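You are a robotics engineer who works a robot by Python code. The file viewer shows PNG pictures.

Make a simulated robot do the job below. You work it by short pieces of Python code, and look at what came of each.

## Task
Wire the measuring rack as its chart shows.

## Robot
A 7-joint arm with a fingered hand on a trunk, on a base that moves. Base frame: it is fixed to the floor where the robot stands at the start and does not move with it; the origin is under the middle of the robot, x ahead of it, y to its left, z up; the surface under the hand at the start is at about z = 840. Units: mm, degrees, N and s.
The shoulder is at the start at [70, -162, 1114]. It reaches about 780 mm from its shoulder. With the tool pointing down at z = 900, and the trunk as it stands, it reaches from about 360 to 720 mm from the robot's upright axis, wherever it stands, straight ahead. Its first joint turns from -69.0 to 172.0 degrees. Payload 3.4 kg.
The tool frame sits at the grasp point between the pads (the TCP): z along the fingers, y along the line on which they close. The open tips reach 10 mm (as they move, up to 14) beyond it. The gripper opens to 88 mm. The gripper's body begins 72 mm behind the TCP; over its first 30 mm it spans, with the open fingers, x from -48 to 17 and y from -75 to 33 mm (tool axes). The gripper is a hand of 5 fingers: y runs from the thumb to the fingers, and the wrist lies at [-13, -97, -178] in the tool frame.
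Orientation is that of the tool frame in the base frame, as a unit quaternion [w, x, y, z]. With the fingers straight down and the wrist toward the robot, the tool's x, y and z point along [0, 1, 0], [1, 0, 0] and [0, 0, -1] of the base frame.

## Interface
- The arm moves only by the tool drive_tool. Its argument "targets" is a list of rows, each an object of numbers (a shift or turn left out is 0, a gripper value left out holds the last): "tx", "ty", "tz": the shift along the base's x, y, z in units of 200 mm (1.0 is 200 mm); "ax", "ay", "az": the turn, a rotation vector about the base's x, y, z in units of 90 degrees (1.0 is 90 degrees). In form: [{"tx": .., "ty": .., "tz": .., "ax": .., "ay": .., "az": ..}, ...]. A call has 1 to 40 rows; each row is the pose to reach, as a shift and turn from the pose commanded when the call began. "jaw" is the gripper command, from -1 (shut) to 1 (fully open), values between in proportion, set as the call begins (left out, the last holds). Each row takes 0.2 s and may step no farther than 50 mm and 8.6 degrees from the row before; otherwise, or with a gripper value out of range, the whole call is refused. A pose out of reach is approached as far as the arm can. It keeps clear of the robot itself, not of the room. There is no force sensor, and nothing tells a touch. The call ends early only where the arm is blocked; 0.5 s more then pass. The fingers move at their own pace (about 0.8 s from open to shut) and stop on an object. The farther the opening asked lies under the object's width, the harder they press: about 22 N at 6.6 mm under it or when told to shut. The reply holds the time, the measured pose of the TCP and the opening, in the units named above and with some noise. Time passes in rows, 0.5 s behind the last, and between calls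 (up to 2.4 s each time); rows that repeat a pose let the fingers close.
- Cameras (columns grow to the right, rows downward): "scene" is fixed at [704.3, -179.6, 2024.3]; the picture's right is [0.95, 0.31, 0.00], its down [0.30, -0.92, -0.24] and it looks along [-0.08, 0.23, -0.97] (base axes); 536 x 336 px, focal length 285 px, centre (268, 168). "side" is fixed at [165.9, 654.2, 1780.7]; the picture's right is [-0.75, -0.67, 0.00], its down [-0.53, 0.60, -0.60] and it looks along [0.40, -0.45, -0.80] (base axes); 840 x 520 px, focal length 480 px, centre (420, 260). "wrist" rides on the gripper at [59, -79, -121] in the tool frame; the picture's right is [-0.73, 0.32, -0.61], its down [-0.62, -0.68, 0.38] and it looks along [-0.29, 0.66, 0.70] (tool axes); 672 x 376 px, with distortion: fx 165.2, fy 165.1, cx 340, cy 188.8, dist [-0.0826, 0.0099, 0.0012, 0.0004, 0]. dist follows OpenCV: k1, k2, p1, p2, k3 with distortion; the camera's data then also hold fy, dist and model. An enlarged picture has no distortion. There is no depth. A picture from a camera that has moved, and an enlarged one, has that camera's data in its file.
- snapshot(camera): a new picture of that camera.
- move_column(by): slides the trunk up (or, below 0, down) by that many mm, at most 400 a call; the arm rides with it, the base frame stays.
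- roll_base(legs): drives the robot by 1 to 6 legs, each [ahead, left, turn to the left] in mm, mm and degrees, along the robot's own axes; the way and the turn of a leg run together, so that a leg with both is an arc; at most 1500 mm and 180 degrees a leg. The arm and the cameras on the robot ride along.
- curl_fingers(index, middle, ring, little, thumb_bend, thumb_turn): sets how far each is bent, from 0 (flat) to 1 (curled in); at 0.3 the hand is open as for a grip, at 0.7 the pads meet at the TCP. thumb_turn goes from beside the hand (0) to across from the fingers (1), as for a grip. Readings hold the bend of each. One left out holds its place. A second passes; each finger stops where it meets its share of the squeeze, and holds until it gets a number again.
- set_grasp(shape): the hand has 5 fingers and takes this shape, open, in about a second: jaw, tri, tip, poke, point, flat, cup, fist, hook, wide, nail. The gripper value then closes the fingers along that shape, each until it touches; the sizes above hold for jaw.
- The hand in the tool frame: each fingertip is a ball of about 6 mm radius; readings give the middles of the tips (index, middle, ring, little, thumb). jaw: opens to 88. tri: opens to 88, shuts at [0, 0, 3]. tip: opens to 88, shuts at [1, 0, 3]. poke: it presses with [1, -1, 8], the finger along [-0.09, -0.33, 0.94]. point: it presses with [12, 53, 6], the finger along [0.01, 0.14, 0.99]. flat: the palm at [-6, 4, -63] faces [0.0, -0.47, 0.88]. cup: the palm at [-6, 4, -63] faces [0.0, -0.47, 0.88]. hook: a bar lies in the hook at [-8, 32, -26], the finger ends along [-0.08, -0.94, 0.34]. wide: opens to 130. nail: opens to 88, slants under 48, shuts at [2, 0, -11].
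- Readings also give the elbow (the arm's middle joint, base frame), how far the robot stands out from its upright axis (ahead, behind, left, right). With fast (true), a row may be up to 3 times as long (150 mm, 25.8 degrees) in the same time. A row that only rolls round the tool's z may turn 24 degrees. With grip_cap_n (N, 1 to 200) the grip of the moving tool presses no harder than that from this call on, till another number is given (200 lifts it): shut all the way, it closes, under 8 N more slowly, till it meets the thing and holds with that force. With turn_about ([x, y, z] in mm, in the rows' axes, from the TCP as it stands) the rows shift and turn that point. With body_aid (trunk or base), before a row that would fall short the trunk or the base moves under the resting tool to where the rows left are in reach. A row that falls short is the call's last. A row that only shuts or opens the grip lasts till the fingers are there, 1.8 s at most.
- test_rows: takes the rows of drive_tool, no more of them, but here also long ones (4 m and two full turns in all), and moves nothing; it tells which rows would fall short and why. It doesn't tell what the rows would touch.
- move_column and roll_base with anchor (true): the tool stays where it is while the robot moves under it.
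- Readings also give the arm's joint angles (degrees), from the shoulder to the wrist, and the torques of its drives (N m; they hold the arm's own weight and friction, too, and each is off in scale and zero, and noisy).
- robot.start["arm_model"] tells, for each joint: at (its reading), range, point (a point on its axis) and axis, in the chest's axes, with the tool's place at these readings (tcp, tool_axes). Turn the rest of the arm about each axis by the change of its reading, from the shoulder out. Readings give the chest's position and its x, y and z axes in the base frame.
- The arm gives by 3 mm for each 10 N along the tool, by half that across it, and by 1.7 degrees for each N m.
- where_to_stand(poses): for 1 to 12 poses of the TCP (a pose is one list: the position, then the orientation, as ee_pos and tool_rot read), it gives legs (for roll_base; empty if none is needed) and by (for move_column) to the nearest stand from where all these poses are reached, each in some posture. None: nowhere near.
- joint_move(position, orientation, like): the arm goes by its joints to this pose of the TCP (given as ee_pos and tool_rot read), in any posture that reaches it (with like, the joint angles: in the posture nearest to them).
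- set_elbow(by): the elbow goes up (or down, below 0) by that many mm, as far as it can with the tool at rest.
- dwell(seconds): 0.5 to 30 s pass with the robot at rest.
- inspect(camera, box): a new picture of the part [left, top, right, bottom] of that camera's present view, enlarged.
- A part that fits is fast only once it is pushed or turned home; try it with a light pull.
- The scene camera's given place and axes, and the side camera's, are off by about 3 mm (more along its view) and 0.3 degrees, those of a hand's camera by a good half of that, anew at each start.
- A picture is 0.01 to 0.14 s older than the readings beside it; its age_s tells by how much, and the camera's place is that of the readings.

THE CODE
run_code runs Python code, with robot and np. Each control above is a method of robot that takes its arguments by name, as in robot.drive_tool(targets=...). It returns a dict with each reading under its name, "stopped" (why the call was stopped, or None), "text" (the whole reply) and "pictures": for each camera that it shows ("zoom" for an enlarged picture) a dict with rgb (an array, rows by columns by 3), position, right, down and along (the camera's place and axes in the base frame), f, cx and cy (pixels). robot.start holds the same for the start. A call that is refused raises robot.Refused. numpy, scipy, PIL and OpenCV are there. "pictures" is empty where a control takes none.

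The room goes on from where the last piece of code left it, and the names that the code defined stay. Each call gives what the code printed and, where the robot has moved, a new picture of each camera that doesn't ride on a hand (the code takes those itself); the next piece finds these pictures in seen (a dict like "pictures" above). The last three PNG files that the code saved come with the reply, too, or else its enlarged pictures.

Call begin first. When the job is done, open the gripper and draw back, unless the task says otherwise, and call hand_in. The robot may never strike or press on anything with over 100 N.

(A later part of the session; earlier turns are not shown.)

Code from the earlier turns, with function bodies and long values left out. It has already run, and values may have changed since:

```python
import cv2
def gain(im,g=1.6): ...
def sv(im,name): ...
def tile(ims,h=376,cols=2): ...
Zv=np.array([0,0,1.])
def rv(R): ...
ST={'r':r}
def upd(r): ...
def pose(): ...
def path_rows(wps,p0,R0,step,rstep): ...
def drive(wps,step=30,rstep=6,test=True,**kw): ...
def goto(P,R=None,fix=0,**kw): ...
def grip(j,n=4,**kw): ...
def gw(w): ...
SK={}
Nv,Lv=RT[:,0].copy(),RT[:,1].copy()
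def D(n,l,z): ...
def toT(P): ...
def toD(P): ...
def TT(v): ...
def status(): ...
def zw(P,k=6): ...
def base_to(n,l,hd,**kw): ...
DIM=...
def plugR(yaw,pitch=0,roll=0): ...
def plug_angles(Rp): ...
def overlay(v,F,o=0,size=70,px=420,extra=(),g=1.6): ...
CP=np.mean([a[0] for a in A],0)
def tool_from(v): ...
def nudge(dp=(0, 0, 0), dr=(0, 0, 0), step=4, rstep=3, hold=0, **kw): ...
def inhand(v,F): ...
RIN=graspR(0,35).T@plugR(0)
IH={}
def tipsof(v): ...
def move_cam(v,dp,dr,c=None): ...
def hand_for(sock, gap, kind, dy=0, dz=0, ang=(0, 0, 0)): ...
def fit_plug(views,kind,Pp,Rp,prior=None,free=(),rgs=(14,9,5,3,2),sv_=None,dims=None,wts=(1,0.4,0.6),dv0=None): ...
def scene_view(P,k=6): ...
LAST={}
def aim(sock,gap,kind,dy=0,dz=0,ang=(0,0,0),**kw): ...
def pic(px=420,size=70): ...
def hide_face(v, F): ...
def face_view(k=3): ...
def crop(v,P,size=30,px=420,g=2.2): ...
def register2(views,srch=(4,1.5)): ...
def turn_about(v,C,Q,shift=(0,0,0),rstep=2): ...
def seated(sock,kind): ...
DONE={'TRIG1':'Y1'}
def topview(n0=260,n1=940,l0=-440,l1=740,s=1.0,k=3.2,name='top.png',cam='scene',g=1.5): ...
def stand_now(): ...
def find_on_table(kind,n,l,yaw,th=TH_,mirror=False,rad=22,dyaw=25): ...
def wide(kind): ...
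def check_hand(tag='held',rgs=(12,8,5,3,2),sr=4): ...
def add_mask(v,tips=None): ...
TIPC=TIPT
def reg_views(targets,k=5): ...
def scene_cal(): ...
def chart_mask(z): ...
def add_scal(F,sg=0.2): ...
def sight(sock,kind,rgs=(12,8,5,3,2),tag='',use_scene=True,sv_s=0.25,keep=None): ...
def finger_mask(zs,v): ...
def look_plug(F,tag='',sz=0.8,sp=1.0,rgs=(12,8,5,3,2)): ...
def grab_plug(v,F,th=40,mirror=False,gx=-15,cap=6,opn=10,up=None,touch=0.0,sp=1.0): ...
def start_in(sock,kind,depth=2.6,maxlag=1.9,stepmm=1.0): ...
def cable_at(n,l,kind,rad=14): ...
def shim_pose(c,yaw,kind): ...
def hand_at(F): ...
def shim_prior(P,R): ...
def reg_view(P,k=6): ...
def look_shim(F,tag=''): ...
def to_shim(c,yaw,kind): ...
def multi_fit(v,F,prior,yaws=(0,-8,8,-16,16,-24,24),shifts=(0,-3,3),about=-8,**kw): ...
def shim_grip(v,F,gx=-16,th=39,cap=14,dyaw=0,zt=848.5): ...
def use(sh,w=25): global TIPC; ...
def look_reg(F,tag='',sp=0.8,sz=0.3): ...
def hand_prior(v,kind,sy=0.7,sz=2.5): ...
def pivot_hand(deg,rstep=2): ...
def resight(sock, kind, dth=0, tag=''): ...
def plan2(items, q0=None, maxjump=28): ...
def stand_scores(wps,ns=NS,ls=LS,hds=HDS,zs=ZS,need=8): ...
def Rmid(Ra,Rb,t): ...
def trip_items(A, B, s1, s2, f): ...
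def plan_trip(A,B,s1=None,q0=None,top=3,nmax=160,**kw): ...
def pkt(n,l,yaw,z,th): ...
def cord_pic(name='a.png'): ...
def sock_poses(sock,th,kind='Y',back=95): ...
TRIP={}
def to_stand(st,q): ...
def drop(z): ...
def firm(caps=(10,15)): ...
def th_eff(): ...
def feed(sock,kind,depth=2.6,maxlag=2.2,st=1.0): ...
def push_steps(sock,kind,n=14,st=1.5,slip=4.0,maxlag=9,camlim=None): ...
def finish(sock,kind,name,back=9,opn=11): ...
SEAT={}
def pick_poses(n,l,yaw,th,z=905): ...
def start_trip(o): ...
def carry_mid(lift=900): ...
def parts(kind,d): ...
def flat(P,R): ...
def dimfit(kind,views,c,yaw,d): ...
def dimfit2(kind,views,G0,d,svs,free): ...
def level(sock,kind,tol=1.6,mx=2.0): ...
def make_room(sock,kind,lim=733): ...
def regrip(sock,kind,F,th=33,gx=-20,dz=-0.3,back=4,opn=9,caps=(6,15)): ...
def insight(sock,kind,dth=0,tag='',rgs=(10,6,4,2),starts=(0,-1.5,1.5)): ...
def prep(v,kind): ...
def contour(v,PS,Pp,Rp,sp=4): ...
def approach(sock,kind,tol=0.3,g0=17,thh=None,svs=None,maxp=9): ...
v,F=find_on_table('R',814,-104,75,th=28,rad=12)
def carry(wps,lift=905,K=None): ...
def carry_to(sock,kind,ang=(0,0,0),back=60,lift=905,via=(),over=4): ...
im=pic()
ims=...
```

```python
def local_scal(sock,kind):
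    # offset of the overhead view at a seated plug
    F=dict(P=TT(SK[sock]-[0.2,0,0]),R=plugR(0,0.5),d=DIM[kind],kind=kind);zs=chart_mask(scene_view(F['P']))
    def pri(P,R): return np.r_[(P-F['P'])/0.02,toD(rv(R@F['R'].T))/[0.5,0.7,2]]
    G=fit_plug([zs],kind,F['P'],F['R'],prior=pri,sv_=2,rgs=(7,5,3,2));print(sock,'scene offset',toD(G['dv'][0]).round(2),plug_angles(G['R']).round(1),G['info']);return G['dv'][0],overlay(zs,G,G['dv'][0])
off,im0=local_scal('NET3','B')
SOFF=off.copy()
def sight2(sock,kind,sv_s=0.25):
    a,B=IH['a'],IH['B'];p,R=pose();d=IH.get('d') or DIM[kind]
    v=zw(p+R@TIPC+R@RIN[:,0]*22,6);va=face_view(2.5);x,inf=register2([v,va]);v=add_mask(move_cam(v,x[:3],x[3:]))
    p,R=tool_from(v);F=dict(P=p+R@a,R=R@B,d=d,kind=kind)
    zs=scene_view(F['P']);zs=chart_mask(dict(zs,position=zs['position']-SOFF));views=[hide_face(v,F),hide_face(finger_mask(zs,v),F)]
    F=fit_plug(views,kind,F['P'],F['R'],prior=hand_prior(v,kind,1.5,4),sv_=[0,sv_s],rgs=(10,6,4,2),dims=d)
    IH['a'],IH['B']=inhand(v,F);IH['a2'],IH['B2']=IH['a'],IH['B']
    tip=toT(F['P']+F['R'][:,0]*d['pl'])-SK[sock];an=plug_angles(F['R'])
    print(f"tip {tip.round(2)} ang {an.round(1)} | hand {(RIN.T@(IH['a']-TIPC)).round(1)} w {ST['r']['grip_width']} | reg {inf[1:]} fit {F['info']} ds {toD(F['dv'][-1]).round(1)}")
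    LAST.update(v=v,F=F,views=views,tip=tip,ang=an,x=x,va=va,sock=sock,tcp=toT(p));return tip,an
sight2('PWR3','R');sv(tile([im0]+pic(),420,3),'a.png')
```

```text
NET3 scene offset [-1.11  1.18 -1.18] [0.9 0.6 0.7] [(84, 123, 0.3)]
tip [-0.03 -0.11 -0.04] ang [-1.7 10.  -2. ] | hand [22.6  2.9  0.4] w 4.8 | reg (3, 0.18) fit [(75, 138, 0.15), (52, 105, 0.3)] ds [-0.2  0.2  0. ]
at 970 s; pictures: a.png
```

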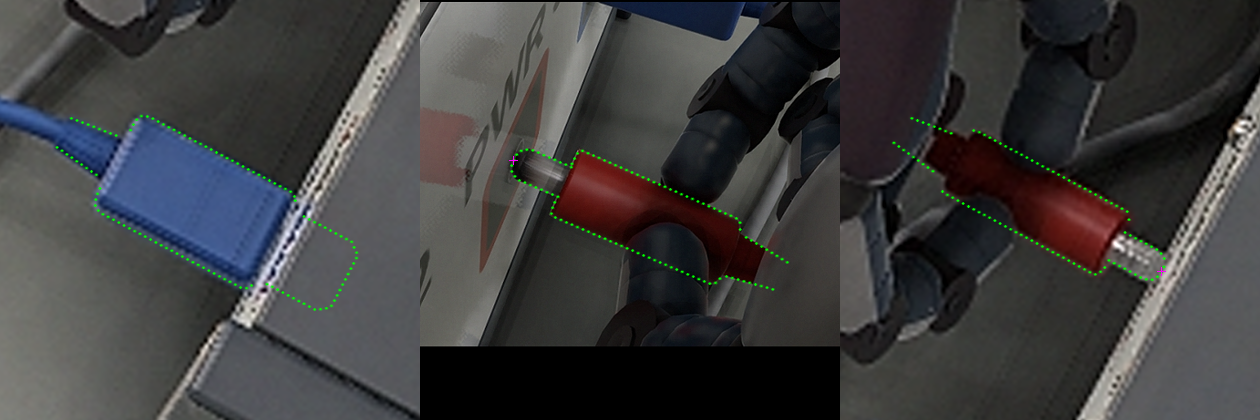

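```python
def feed2(sock,kind,depth=2.2,maxlag=2.8,st=1.0,n=7):
    h0=RIN.T@(IH['a']-TIPC);ims=[];cmd=LAST['tip'][0]
    for k in range(n):
        nudge(D(st,0,0),step=1);cmd+=st
        tip,an=insight(sock,kind,tag=f'cmd {cmd:.1f}',starts=(0,-1));h=RIN.T@(IH['a']-TIPC);ims.append(crop(LAST['v'],TT(SK[sock])-Nv*14,50))
        if tip[0]>=depth or cmd-tip[0]>maxlag or np.abs(h-h0)[1:].max()>1.8 or h0[0]-h[0]>1.6 or LAST['F']['info'][0][0]<20: break
    return ims
ims=feed2('PWR3','R')
if LAST['tip'][0]>1.1: ims+=level('PWR3','R')
sv(tile(ims[-3:],400,3),'a.png')
```

```text
cmd 1.0 tip [ 0.5 -0.4 -0.4] ang [-1.8  8.6 -2. ] | hand [22.7  2.8 -0.2] [ 5.1 15.7 -2. ] w 4.8 | reg 0 fit (74, 138, 0.14) cam 726
cmd 2.0 tip [ 1.7 -1.2 -0.6] ang [ 0.1 10.4 -2.4] | hand [22.4  2.9  0.2] [ 7.2 17.4 -2.5] w 4.9 | reg 0 fit (68, 136, 0.14) cam 728
cmd 3.0 tip [0.8 0.1 0.1] ang [-3.1 13.5 -1.5] | hand [21.1  2.4 -0.2] [ 3.7 20.4 -1.4] w 4.8 | reg 0 fit (66, 136, 0.18) cam 728
cmd 4.0 tip [0.8 0.2 0.3] ang [-1.9 13.3 -1.7] | hand [21.   2.8 -0.3] [ 5.  20.3 -1.7] w 4.5 | reg 0 fit (64, 137, 0.19) cam 728
at 971 s; pictures: scene, side, a.png
```

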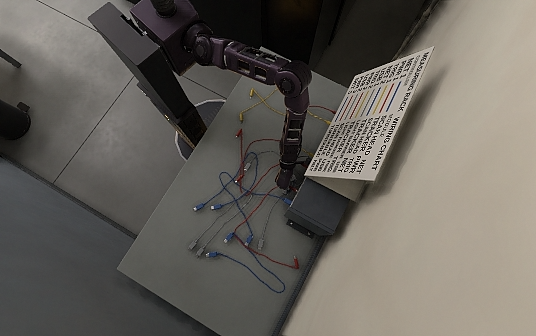

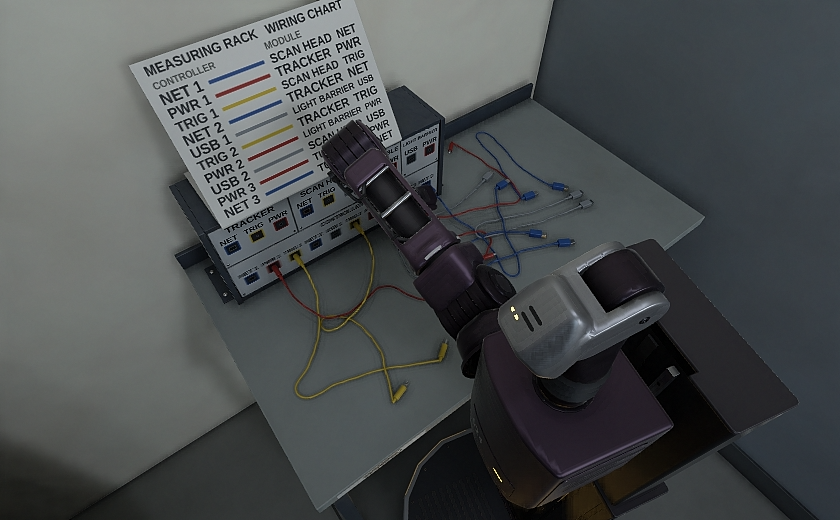

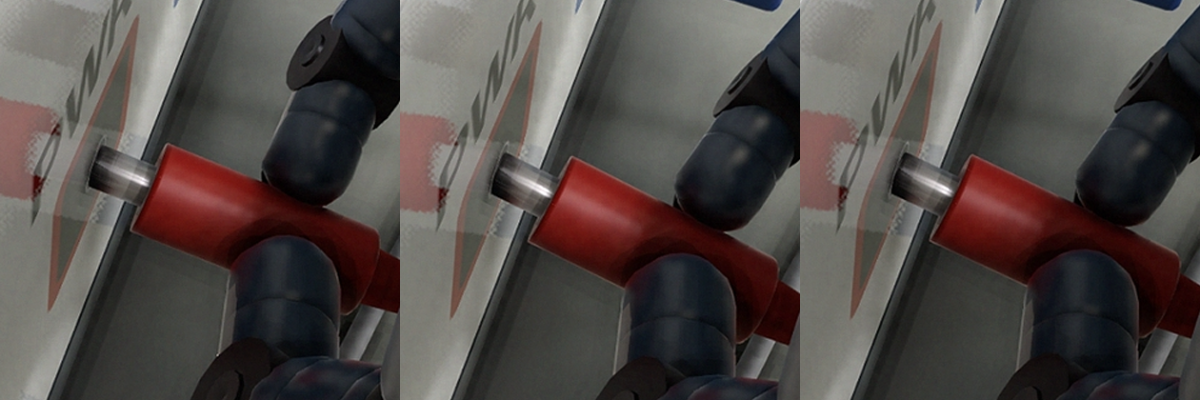

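```python
ims=level('PWR3','R',mx=1.6)
sv(tile(ims[-3:],400,3),'a.png')
```

```text
level tip [ 1.7 -0.   0. ] ang [-1.3 10.4 -1.8] | hand [21.2  2.9 -1.4] [ 5.6 17.4 -1.8] w 4.4 | reg 4 fit (64, 137, 0.18) cam 729
level tip [ 2.  -0.   0.1] ang [-1.3  7.7 -1.7] | hand [21.4  3.2 -2. ] [ 5.6 14.7 -1.7] w 4.4 | reg 5 fit (68, 139, 0.15) cam 729
level tip [2.2 0.3 0.5] ang [-0.6  5.8 -1.8] | hand [21.6  3.6 -2.5] [ 6.3 12.8 -1.9] w 4.4 | reg 4 fit (71, 140, 0.12) cam 729
level tip [2.5 0.4 0.7] ang [-0.2  1.3 -1.7] | hand [21.8  3.7 -4.1] [ 6.6  8.3 -1.9] w 4.4 | reg 4 fit (69, 139, 0.13) cam 729
at 974 s; pictures: scene, side, a.png
```

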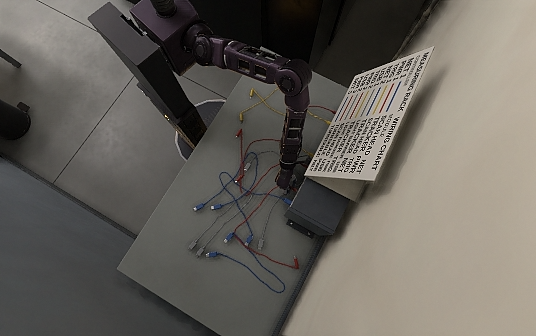

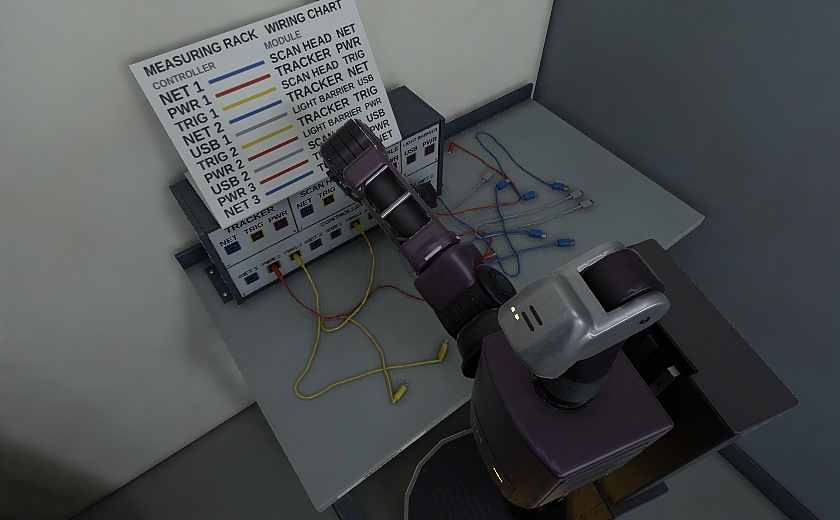

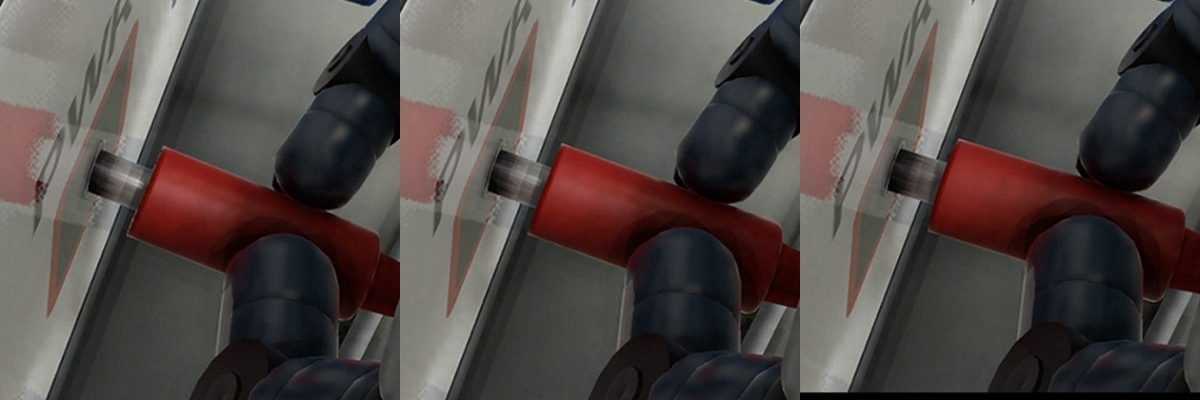

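```python
ims=push_steps('PWR3','R',n=3,st=1.3,slip=2.0,camlim=735);im=[ims[-1]]
if LAST['tip'][0]>3.0: im+=regrip('PWR3','R',LAST['F'],back=3.5,caps=(6,16))
sv(tile(im,400,3),'a.png')
```

```text
+1.3 tip [2.5 0.2 0.4] ang [-0.3 -0.1 -1.6] | hand [21.8  3.7 -4.5] [ 6.6  6.9 -1.9] w 4.4 | reg 4 fit (70, 139, 0.14) cam 729
+2.6 tip [3.4 0.1 0.3] ang [ 0.4  0.5 -1.7] | hand [21.5  3.9 -4.5] [ 7.4  7.6 -1.9] w 4.4 | reg 4 fit (64, 139, 0.12) cam 731
+3.9 tip [ 3.8 -0.   0.2] ang [-0.2  2.3 -1.5] | hand [20.   3.4 -5.2] [ 6.8  9.3 -1.8] w 4.4 | reg 5 fit (58, 139, 0.12) cam 733
PWR3: gap 5.47 ang [ 0.   4.5 -1.1] reg (4, 0.1) fit [(78, 140, 0.18)]
PWR3: gap 5.58 ang [-0.   6.3 -1.2] reg (14, 0.21) fit [(81, 141, 0.1)]
PWR3: gap 5.68 ang [-1.3  8.6 -1.1] reg (16, 0.15) fit [(84, 141, 0.11)]
open axis from tips [20.4  0.1 -1. ] plug [742.3 172.8 898.3] [-1.3  8.6 -1.1] dyaw -1.4 w 20.9 [(84, 141, 0.11)]
PWR3: gap 5.77 ang [-0.9  8.8 -1.1] reg (16, 0.17) fit [(64, 141, 0.15)]
regrip tip [3.3 0.2 0.4] ang [-0.4  9.5 -1.2] | hand [20.7 -0.   0.8] [-0.5  4.9 -1.3] w 5.2 | reg 15 fit (65, 141, 0.2) cam 696
at 985 s; pictures: scene, side, a.png
```

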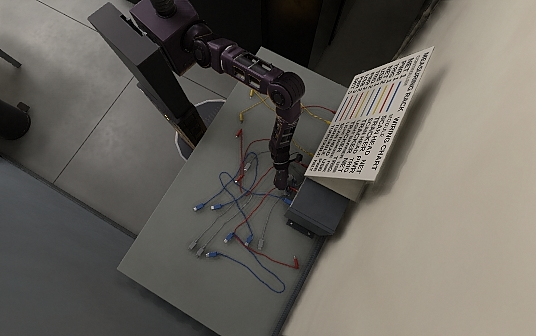

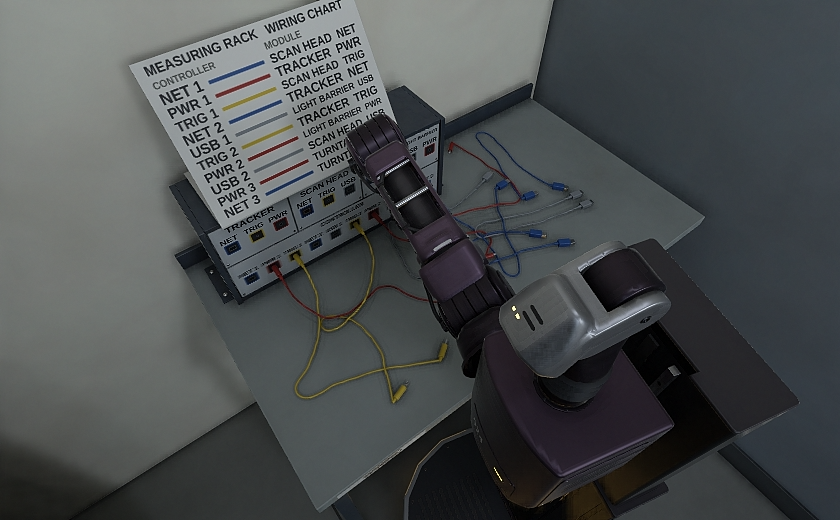

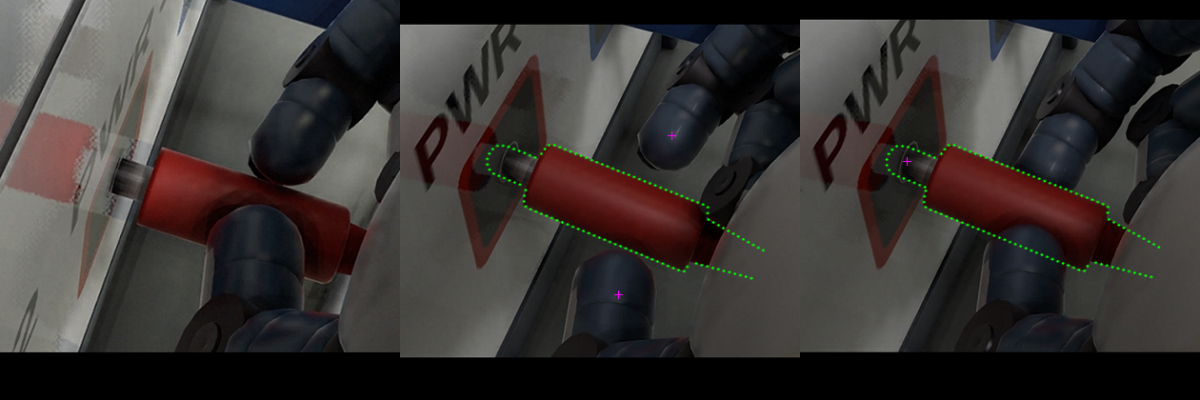

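```python
def swing_level(sock,kind,tol=1.5):
    for k in range(2):
        an=LAST['ang']
        if np.abs(an[:2]).max()<tol and (kind in 'YR' or abs(an[2])<2): break
        Q=plugR(0,0,an[2] if kind in 'YR' else 0)@LAST['F']['R'].T;turn_about(LAST['v'],TT(SK[sock])+Nv*1,Q);insight(sock,kind,tag='swing')
swing_level('PWR3','R');make_room('PWR3','R')
ims=push_steps('PWR3','R',st=2.0,maxlag=10);sv(tile(ims[-2:]+pic(),400,3),'a.png')
```

```text
swing tip [3.2 0.1 0.2] ang [ 0.3  0.  -1. ] | hand [19.7 -0.2  0.9] [-0.5  5.  -1.3] w 5.1 | reg 9 fit (63, 142, 0.16) cam 717
+2.0 tip [3.4 0.  0.1] ang [ 1.6 -0.7 -0.9] | hand [19.3  0.1  0.6] [ 1.   4.4 -1.4] w 5.2 | reg 8 fit (63, 142, 0.16) cam 718
+4.0 tip [ 3.6 -0.   0.2] ang [ 1.5 -0.2 -1. ] | hand [18.9  0.   0.7] [ 1.   4.9 -1.3] w 5.1 | reg 8 fit (62, 142, 0.21) cam 718
+6.0 tip [4.4 0.  0.2] ang [ 2.5  0.6 -1. ] | hand [18.2  0.4  1. ] [ 2.1  5.6 -1.4] w 5.5 | reg 8 fit (55, 140, 0.2) cam 720
+8.0 tip [ 5.3 -0.6  0. ] ang [ 3.7  1.1 -0.9] | hand [17.8  0.5  0.9] [ 3.3  6.4 -1.5] w 5.6 | reg 3 fit (49, 140, 0.18) cam 722
+10.0 tip [ 8.5  1.1 -0.6] ang [ 2.4  1.4 -0.7] | hand [18.4  0.   0.9] [ 1.9  6.5 -1.3] w 5.6 | reg 0 fit (48, 140, 0.17) cam 724
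+12.0 tip [ 8.7 -1.   0.5] ang [ 1.2  0.3 -0.6] | hand [18.2  0.   1.1] [ 0.8  5.6 -1.2] w 5.6 | reg 0 fit (43, 140, 0.23) cam 725
+14.0 tip [ 8.7 -1.1  0.5] ang [ 1.   0.  -0.5] | hand [17.8 -0.   1.1] [ 0.6  5.3 -1.1] w 5.6 | reg 0 fit (40, 140, 0.2) cam 725
+16.0 tip [ 9.3 -1.2 -0.6] ang [ 0.6 -0.3 -0.5] | hand [17.1 -0.2  0.7] [ 0.2  4.9 -1.1] w 6.1 | reg 0 fit (36, 140, 0.21) cam 726
at 993 s; pictures: scene, side, a.png
```

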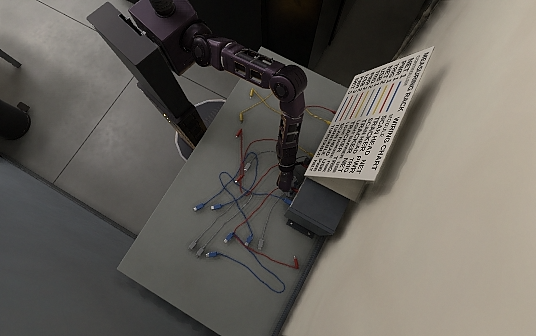

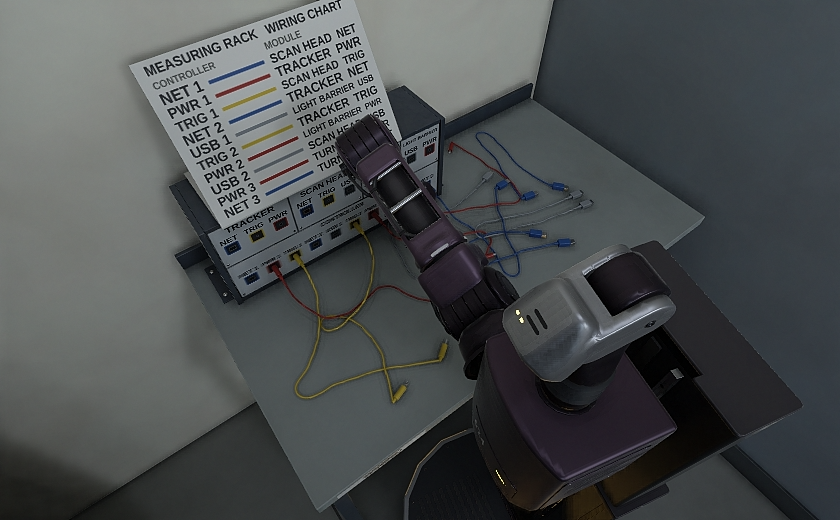

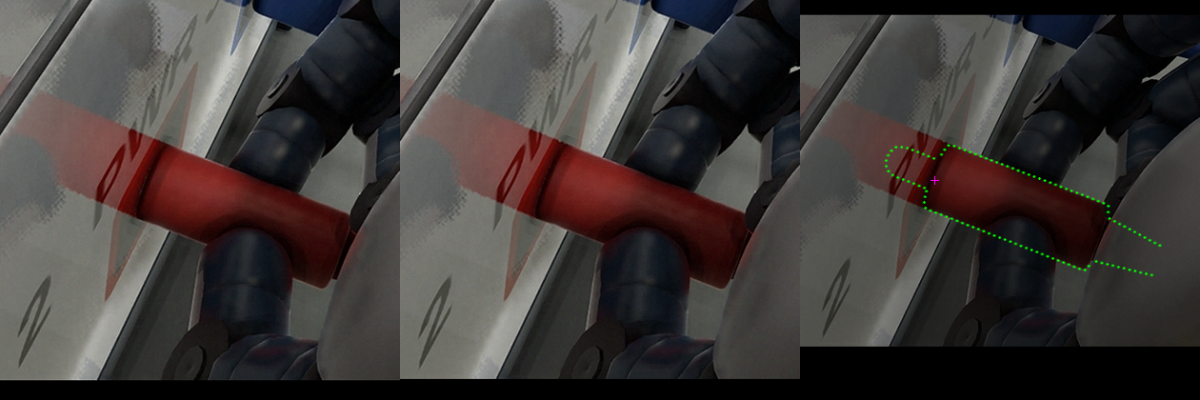

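```python
def finish(sock,kind,name,back=9,opn=10,extra=1):
    pl=DIM[kind]['pl']
    if extra: nudge(D(extra,0,0),step=1,hold=1)
    nudge(D(-back,0,0),step=1.5);tip,an=insight(sock,kind,tag='pull',starts=(0,1.5,3));im=[crop(LAST['v'],LAST['F']['P']-Nv*8,60)]
    if tip[0]<pl-1.2: sv(im[0],'a.png');raise RuntimeError('came out')
    nudge(D(4,0,0),step=1.5)
    grip(gw(wide(kind)+opn),n=4,grip_cap_n=200);nudge(D(-10,0,22),step=6);nudge(D(-15,0,10),step=8)
    v,F=seated(sock,kind);im.append(overlay(v,F,g=2.2));DONE[sock]=name;SEAT[sock]=F
    nudge(D(-70,0,40 if SK[sock][2]<950 else 10),step=20);return im
im=finish('PWR3','R','R3',back=12.5,extra=0);sv(tile(im,400),'a.png');status()
r=robot.move_column(by=200.);upd(r);base_to(-100,500,75)
topview(270,930,-430,720,s=1.0,k=3.2,name='b.png')
```

```text
pull tip [9.2 0.1 0.2] ang [ 0.2  0.7 -0.6] | hand [20.1 -0.7  0.7] [-0.6  5.5 -1. ] w 5.2 | reg 7 fit (49, 142, 0.22) cam 722
PWR3: gap 0.05 ang [0.2 0.1 0. ] reg (24, 0.12) fit [(86, 141, 0.16)]
t 1001.1 tcp [638.9 172.9 961.5] grip 22.7 q [-19, 126, -94, 127, 15, -36, -106] base [ 93. 367.  75.] chest 1201 elbow [ 542.  370. 1353.]
at 1006 s; pictures: scene, side, a.png, b.png
```

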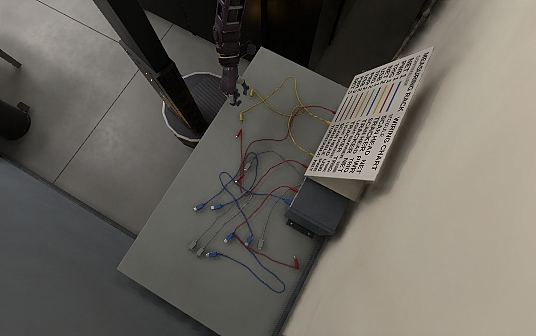

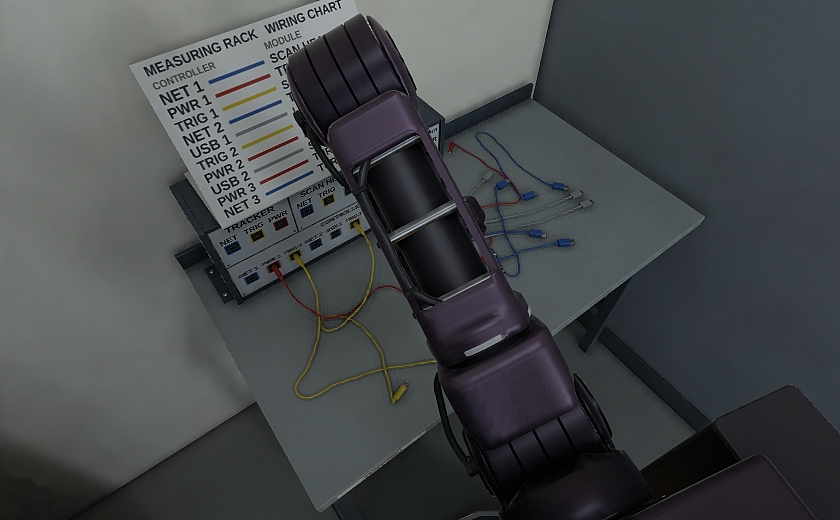

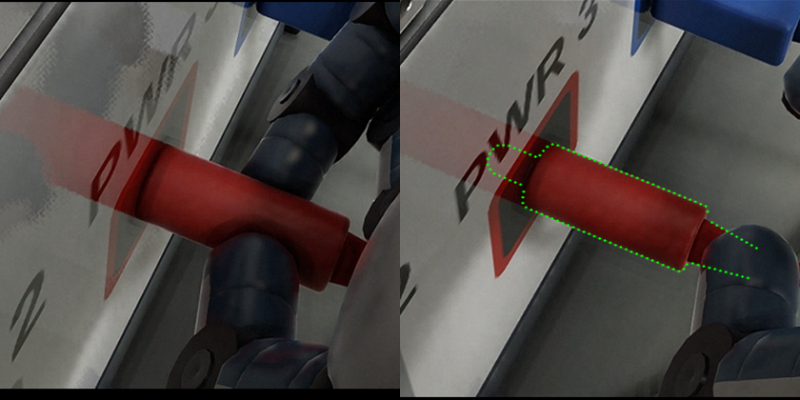

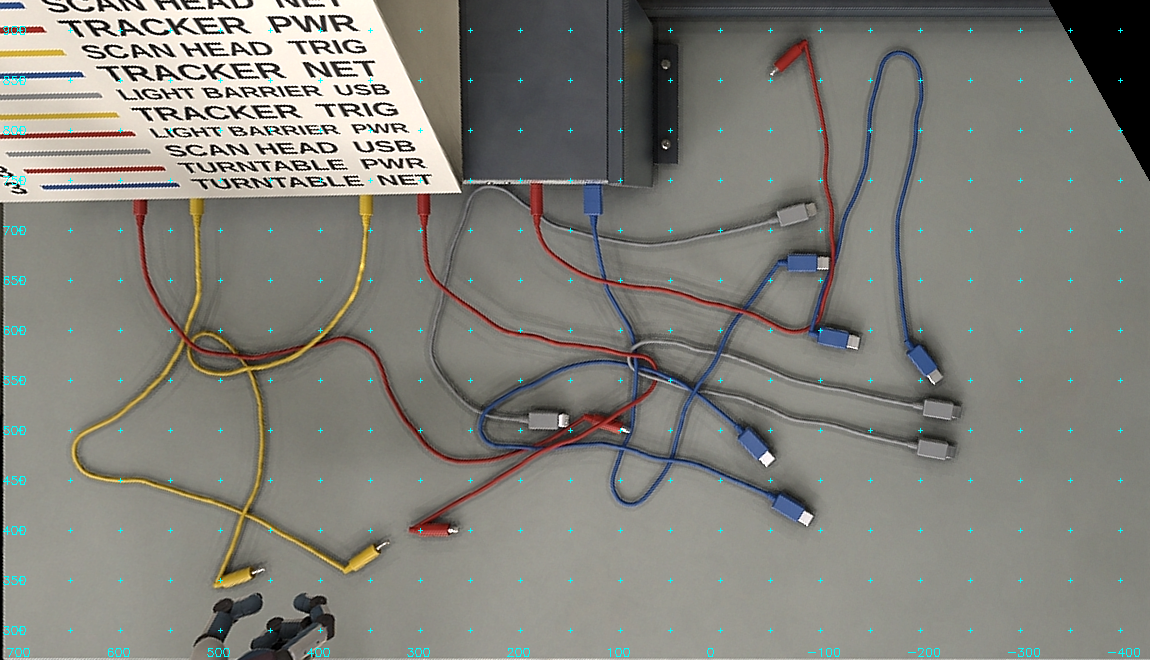

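```python
def cord_drag(n,l,yaw,path,th=18,cap=8,zc=872,opn=22,zs=(1200,1260,1320,1380),trip=True):
    # path: [(n,l,hand yaw),...]
    use('nail',opn);e=path[-1]
    if trip:
        A=pick_poses(n,l,yaw,th,z=zc);B=[pkt(*w,zc,th) for w in path]+[pkt(*e,849,th)]
        o=[x for x in plan_trip(A,B,nmax=70,zs=zs,top=1) if x[2]==x[3]];start_trip(o)
    drive([pkt(n,l,yaw,885,th)],step=25);drive([pkt(n,l,yaw,853,th)],step=8);drive([pkt(n,l,yaw,847.0,th)],step=2)
    grip(-1,n=7,grip_cap_n=cap);nudge([0,0,zc-847],step=6)
    p,R=pose();im=[gain(zw(p+R@TIPC,3)['rgb'],1.8)]
    drive([pkt(*w,zc,th) for w in path[:-1]]+[pkt(*e,856,th)],step=10,rstep=4);drive([pkt(*e,849,th)],step=3)
    p,R=pose();im.append(gain(zw(p+R@TIPC,3)['rgb'],1.8))
    grip(gw(22),n=4,grip_cap_n=200);nudge([0,0,70],step=14);return im
im=cord_drag(440,238,105,[(385,190,90),(325,120,70)]);sv(tile(im,300),'a.png');status()
nudge(D(0,-120,40),step=25)
topview(290,620,-50,420,s=0.5,k=5,name='b.png')
```

```text
34.1 [ -20  540    0 1380] [ -20  540    0 1380] via [413. 216. 861.] [42, 68, -76, 86, 105, -22, -14] [-15, 33, 15, 70, 71, -34, -21]
trip [ -20  540    0 1380] [ -20  540    0 1380] 34
t 1019.8 tcp [441.7 236.3 974.8] grip 22.7 q [40, 68, -73, 86, 104, -24, -14] base [-18. 540.  -0.] chest 1383 elbow [ 145.  100. 1282.]
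t 1037.6 tcp [324.4 120.  906.6] grip 21.4 q [-3, 77, -52, 89, 138, 10, -30] base [-18. 540.  -0.] chest 1381 elbow [  64.   80. 1290.]
at 1043 s; pictures: scene, side, a.png, b.png
```

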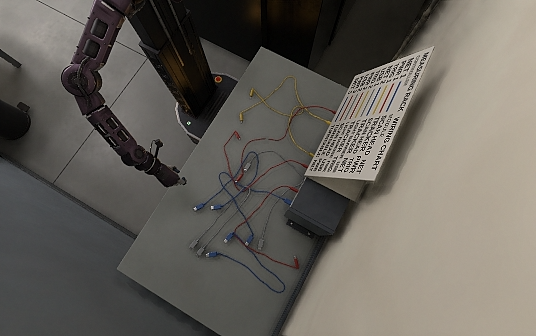

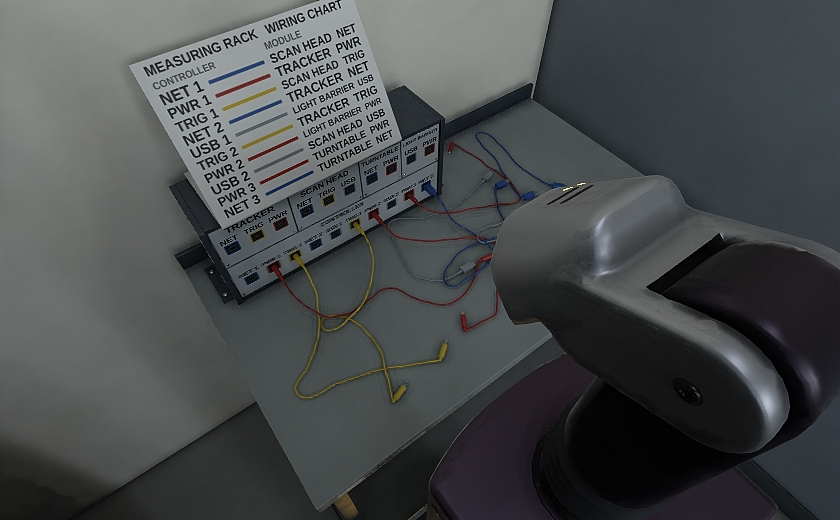

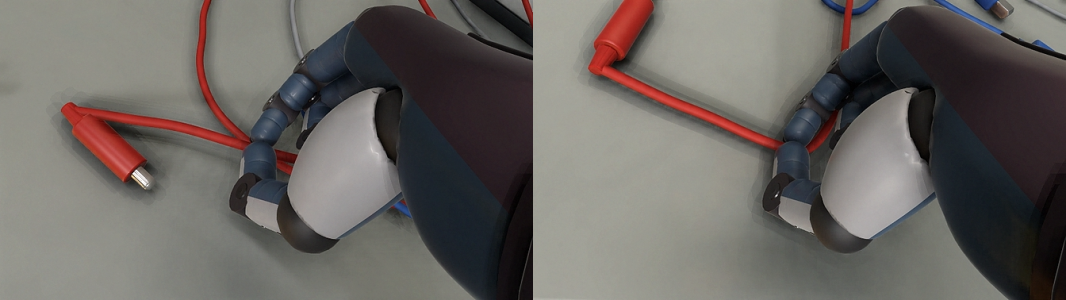

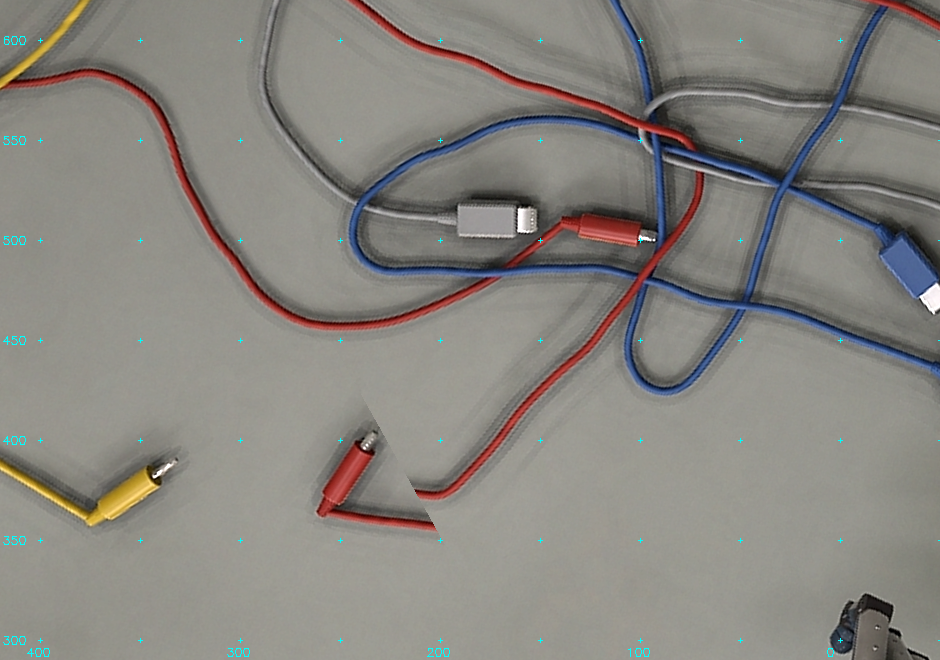

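```python
upd(robot.dwell(seconds=4))
topview(290,620,-50,420,s=0.6,k=3.6,name='b.png')
```

```text
at 1050 s; pictures: scene, side, b.png
```

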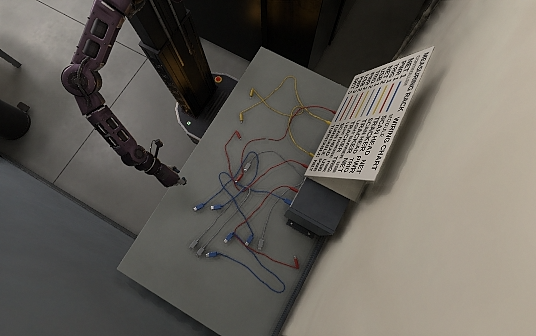

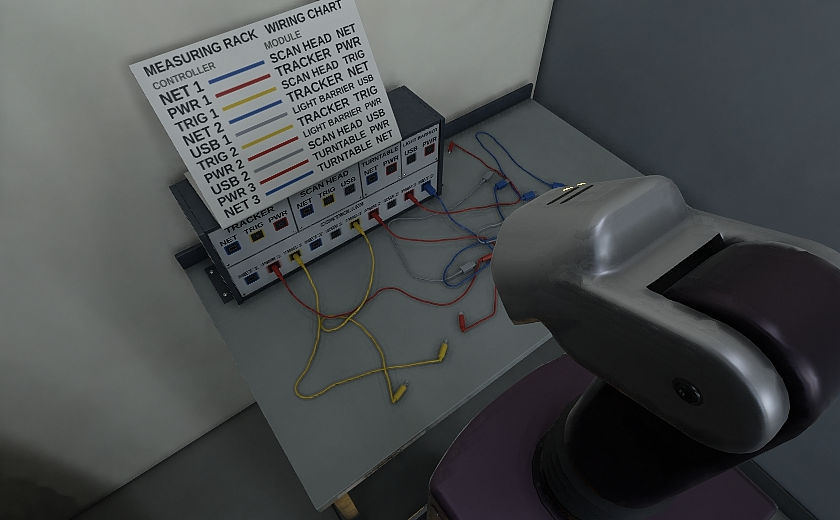

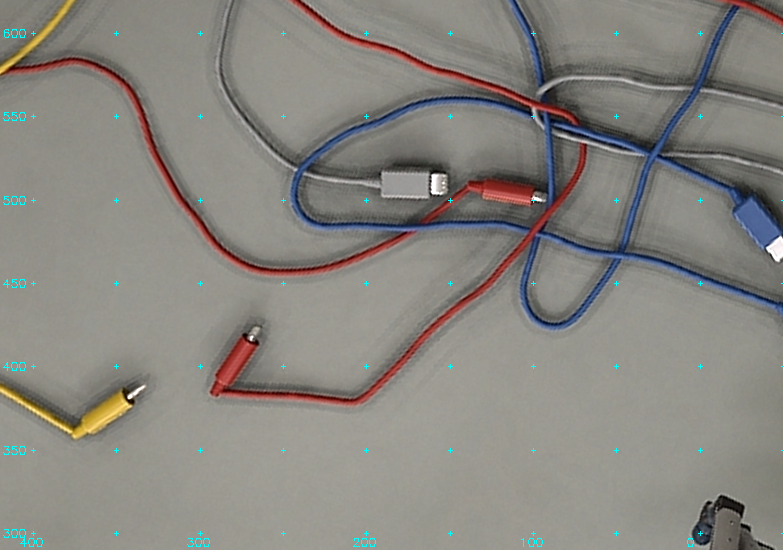

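```python
def sock_poses(sock,th,kind='Y',back=95):
    n,l,z=SK[sock];return [pkt(748-back,l,0,z+6,th),pkt(748-45,l,0,z,th),pkt(748-18,l,0,z,th+(6 if z<950 else 2))]
o=plan_trip(pick_poses(403,277,-35,28),sock_poses('LB_PWR',27),nmax=100,zs=(1200,1260,1320,1380))
start_trip(o);use('nail',22)
v,F=find_on_table('R',403,277,-35,th=28,rad=15)
sv(overlay(v,F,extra=tipsof(v),size=100),'a.png')
```

```text
27.9 [ -80  480   75 1260] [  40  365   75 1260] via [471. 249. 952.] [-10, 119, -89, 121, 74, -37, -133] [-35, 111, -89, 80, 28, -1, -113]
32.5 [ -80  600   75 1260] [  40  420   75 1260] via [471. 281. 952.] [-24, 109, -104, 107, 42, -10, -104] [-5, 106, -115, 71, -34, 2, -59]
30.6 [-150  420   60 1320] [ -20  365   60 1320] via [466. 219. 952.] [70, 9, 114, 101, 76, 42, -81] [46, 42, 99, 56, 113, 47, -115]
trip [ -80  480   75 1260] [  40  365   75 1260] 28
t 1068.2 tcp [407.  269.9 975.5] grip 21.4 q [-13, 119, -88, 121, 74, -34, -132] base [-78. 478.  75.] chest 1263 elbow [ 375.  461. 1383.]
found 0.8 [416.71 267.65 844.8 ] [-34.   -0.1  -0. ] [(129, 145, 0.11)]
at 1071 s; pictures: scene, side, a.png
```

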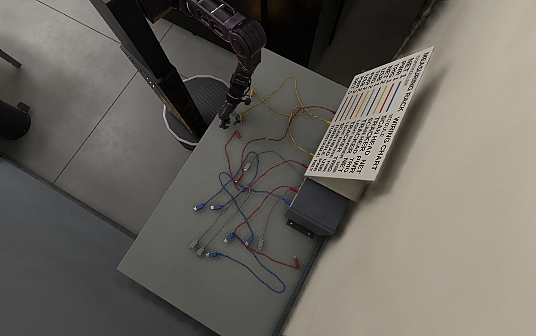

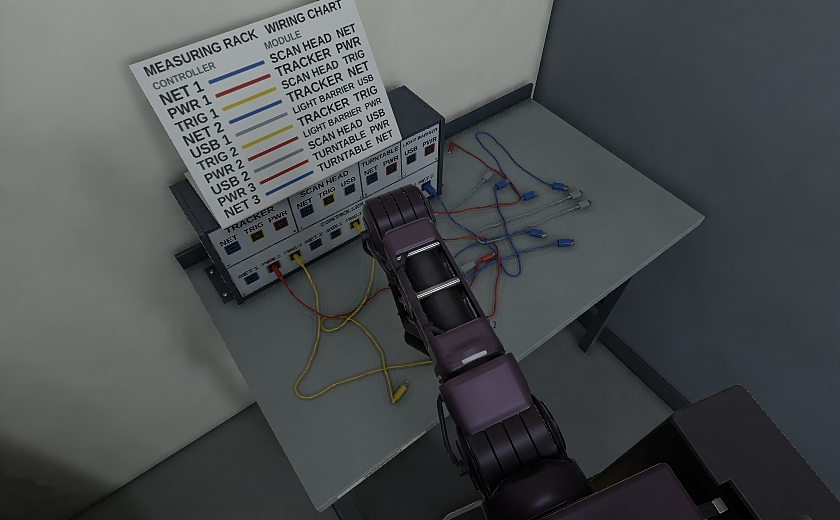

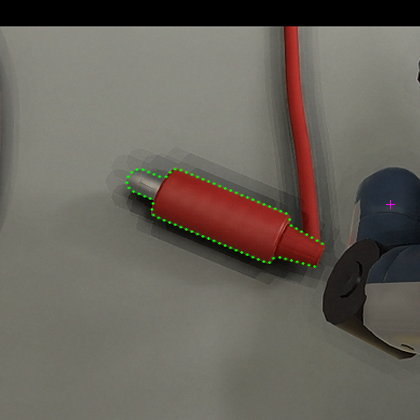

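```python
im=grab_plug(v,F,th=29,gx=-19,cap=5,opn=7,up=0.6,sp=1.5)[:1]
im.append(firm((14,)));print(th_eff())
im.append(carry_to('LB_PWR','R',(0,3,0),via=[pkt(520,170,-15,975,29)],lift=890,back=55));status();sv(tile(im,400,3),'a.png');print(th_eff())
```

```text
over axis from tips [18.2 -0.  -3.8] plug [417.3 269.3 846.2] [-34.2  -0.1   0. ] dyaw 0.1 w 19.5 [(87, 140, 0.09)]
at axis from tips [19.5  0.7 -1. ] plug [417.9 268.4 844.3] [-34.4  -0.5   0. ] dyaw -0.1 w 19.5 [(97, 140, 0.1)]
shut axis from tips [17.8  0.4 -1. ] plug [413.6 266.5 844.1] [-46.4  -1.1   0. ] dyaw -12.1 w 10.4 [(63, 141, 0.18)]
held axis from tips [17.8  0.1 -1.4] plug [414.6 270.7 853.7] [-39.3  -0.4   0.5] dyaw -5.0 w 8.2 [(66, 142, 0.15)]
cap14 axis from tips [17.8 -0.1 -2. ] plug [415.8 272.1 853.7] [-33.5   1.8   0.7] dyaw 0.9 w 6.1 [(72, 141, 0.14)]
27.039583127204622
carried axis from tips [17.8 -0.2 -2.8] plug [ 683.5  109.6 1017.8] [-0.1  3.5  0.8] dyaw 0.7 w 5.9 [(72, 140, 0.09)]
t 1091.1 tcp [ 670.4  107.1 1009.4] grip 5.9 q [-12, 118, -100, 100, 28, -19, -122] base [ 41. 362.  75.] chest 1262 elbow [ 494.  328. 1376.]
26.46393872506443
at 1091 s; pictures: scene, side, a.png
```

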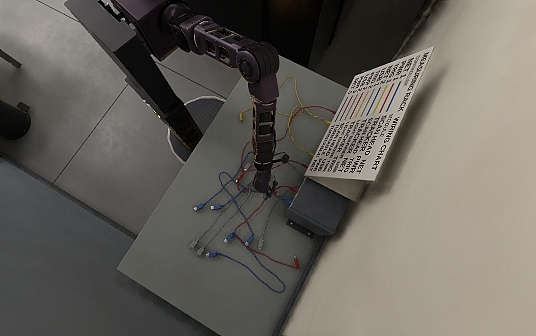

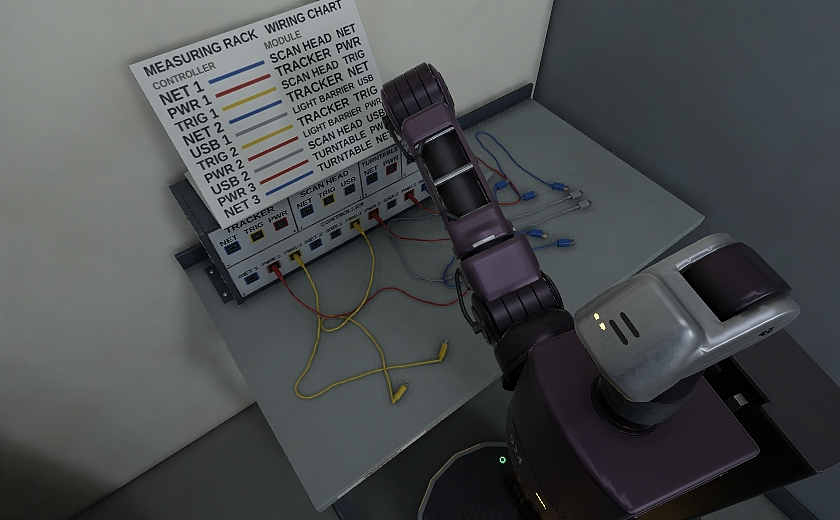

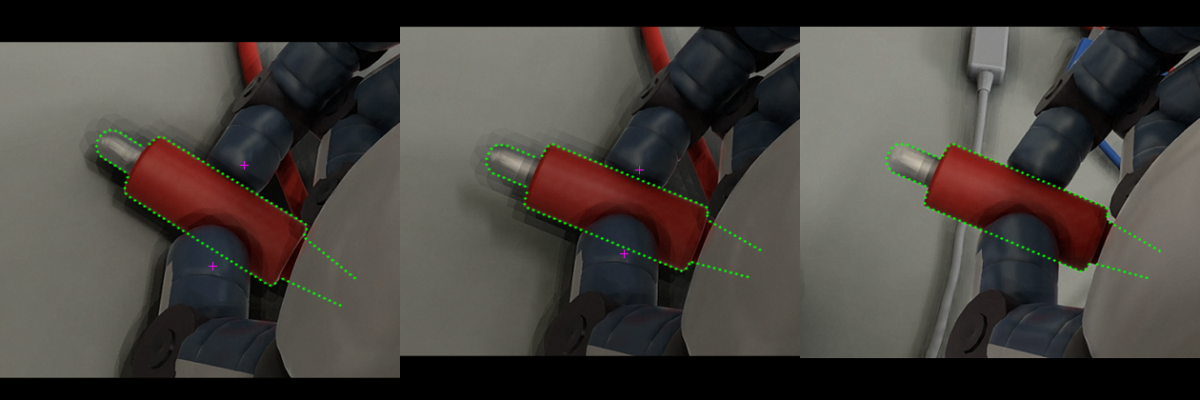

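```python
def approach(sock,kind,tol=0.3,g0=17,thh=None,svs=None,maxp=9):
    svs=svs or (0.35 if kind in 'YR' else 1.0)
    def an_(): return (0,0 if thh is None else float(np.clip(thh-th_eff(),0,maxp)),0)
    for k in range(3):
        a=an_();P,R=hand_for(sock,g0,kind,ang=a)
        if k==0: goto(P,R,step=8,rstep=3)
        else: aim(sock,g0,kind,ang=a)
        tip,an=sight2(sock,kind,sv_s=svs)
        if k>0 and np.abs(an[:2]-an_()[:2]).max()<1.5 and (kind in 'YR' or abs(an[2])<1.2): break
    AP[:]=pic(px=400)
    aim(sock,3.5,kind,ang=an_(),step=3)
    for k in range(4):
        if SK[sock][1]<185: tip,an=sight2(sock,kind,sv_s=svs)
        else: tip,an=sight(sock,kind,use_scene=False)
        if np.abs(tip[1:]).max()<tol or k==3: break
        e=np.array([-3,0,0])-tip
        if np.abs(an[:2]-an_()[:2]).max()>2: aim(sock,3,kind,ang=an_())
        else: nudge(D(*e),step=2)
    p,R=tool_from(LAST['v']);print('cam n',toT(p+R@CP)[0].round(1),'th_eff',round(th_eff(),1))
    return tip
AP=[]
approach('LB_PWR','R',thh=29,tol=0.25);sv(tile(pic()+[gain(cv2.resize(LAST['va']['rgb'],(751,420)))[:, 150:570]],400,3),'a.png');status()
```

```text
tip [-17.51   0.89  -0.42] ang [-0.1  3.3  0.6] | hand [18.1 -0.  -0.2] w 5.9 | reg (28, 0.15) fit [(71, 140, 0.09), (62, 118, 0.14)] ds [-0.2 -0.1 -0. ]
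tip [-16.22   0.36   0.05] ang [0.3 2.5 0.9] | hand [18.1 -0.1 -0.3] w 5.9 | reg (27, 0.17) fit [(70, 140, 0.1), (61, 118, 0.14)] ds [-0.2 -0.1 -0. ]
tip [-3.56 -1.19  0.37] ang [-0.1  2.5  1. ] | hand [18.1  0.  -0.2] w 5.9 | reg (25, 0.18) fit [(73, 140, 0.1), (53, 119, 0.12)] ds [-0.3 -0.  -0. ]
tip [-3.7   1.01  0.49] ang [-0.   2.6  1.2] | hand [18.2  0.  -0.2] w 5.9 | reg (24, 0.13) fit [(72, 140, 0.15), (55, 118, 0.12)] ds [-0.2 -0.2 -0. ]
tip [-3.02 -0.69 -0.3 ] ang [0.  2.7 1.4] | hand [18.1  0.1 -0.1] w 5.9 | reg (23, 0.15) fit [(73, 140, 0.13), (54, 119, 0.12)] ds [-0.3 -0.1 -0. ]
tip [-2.62  0.39 -0.41] ang [0.  2.7 1.6] | hand [18.1  0.  -0.1] w 5.9 | reg (23, 0.14) fit [(73, 140, 0.15), (53, 118, 0.11)] ds [-0.3 -0.1 -0. ]
cam n 717.8 th_eff 26.1
t 1096.8 tcp [ 721.3  109.  1005.7] grip 5.9 q [-33, 113, -89, 85, 40, -4, -125] base [ 41. 362.  75.] chest 1262 elbow [ 511.  357. 1338.]
at 1097 s; pictures: scene, side, a.png
```

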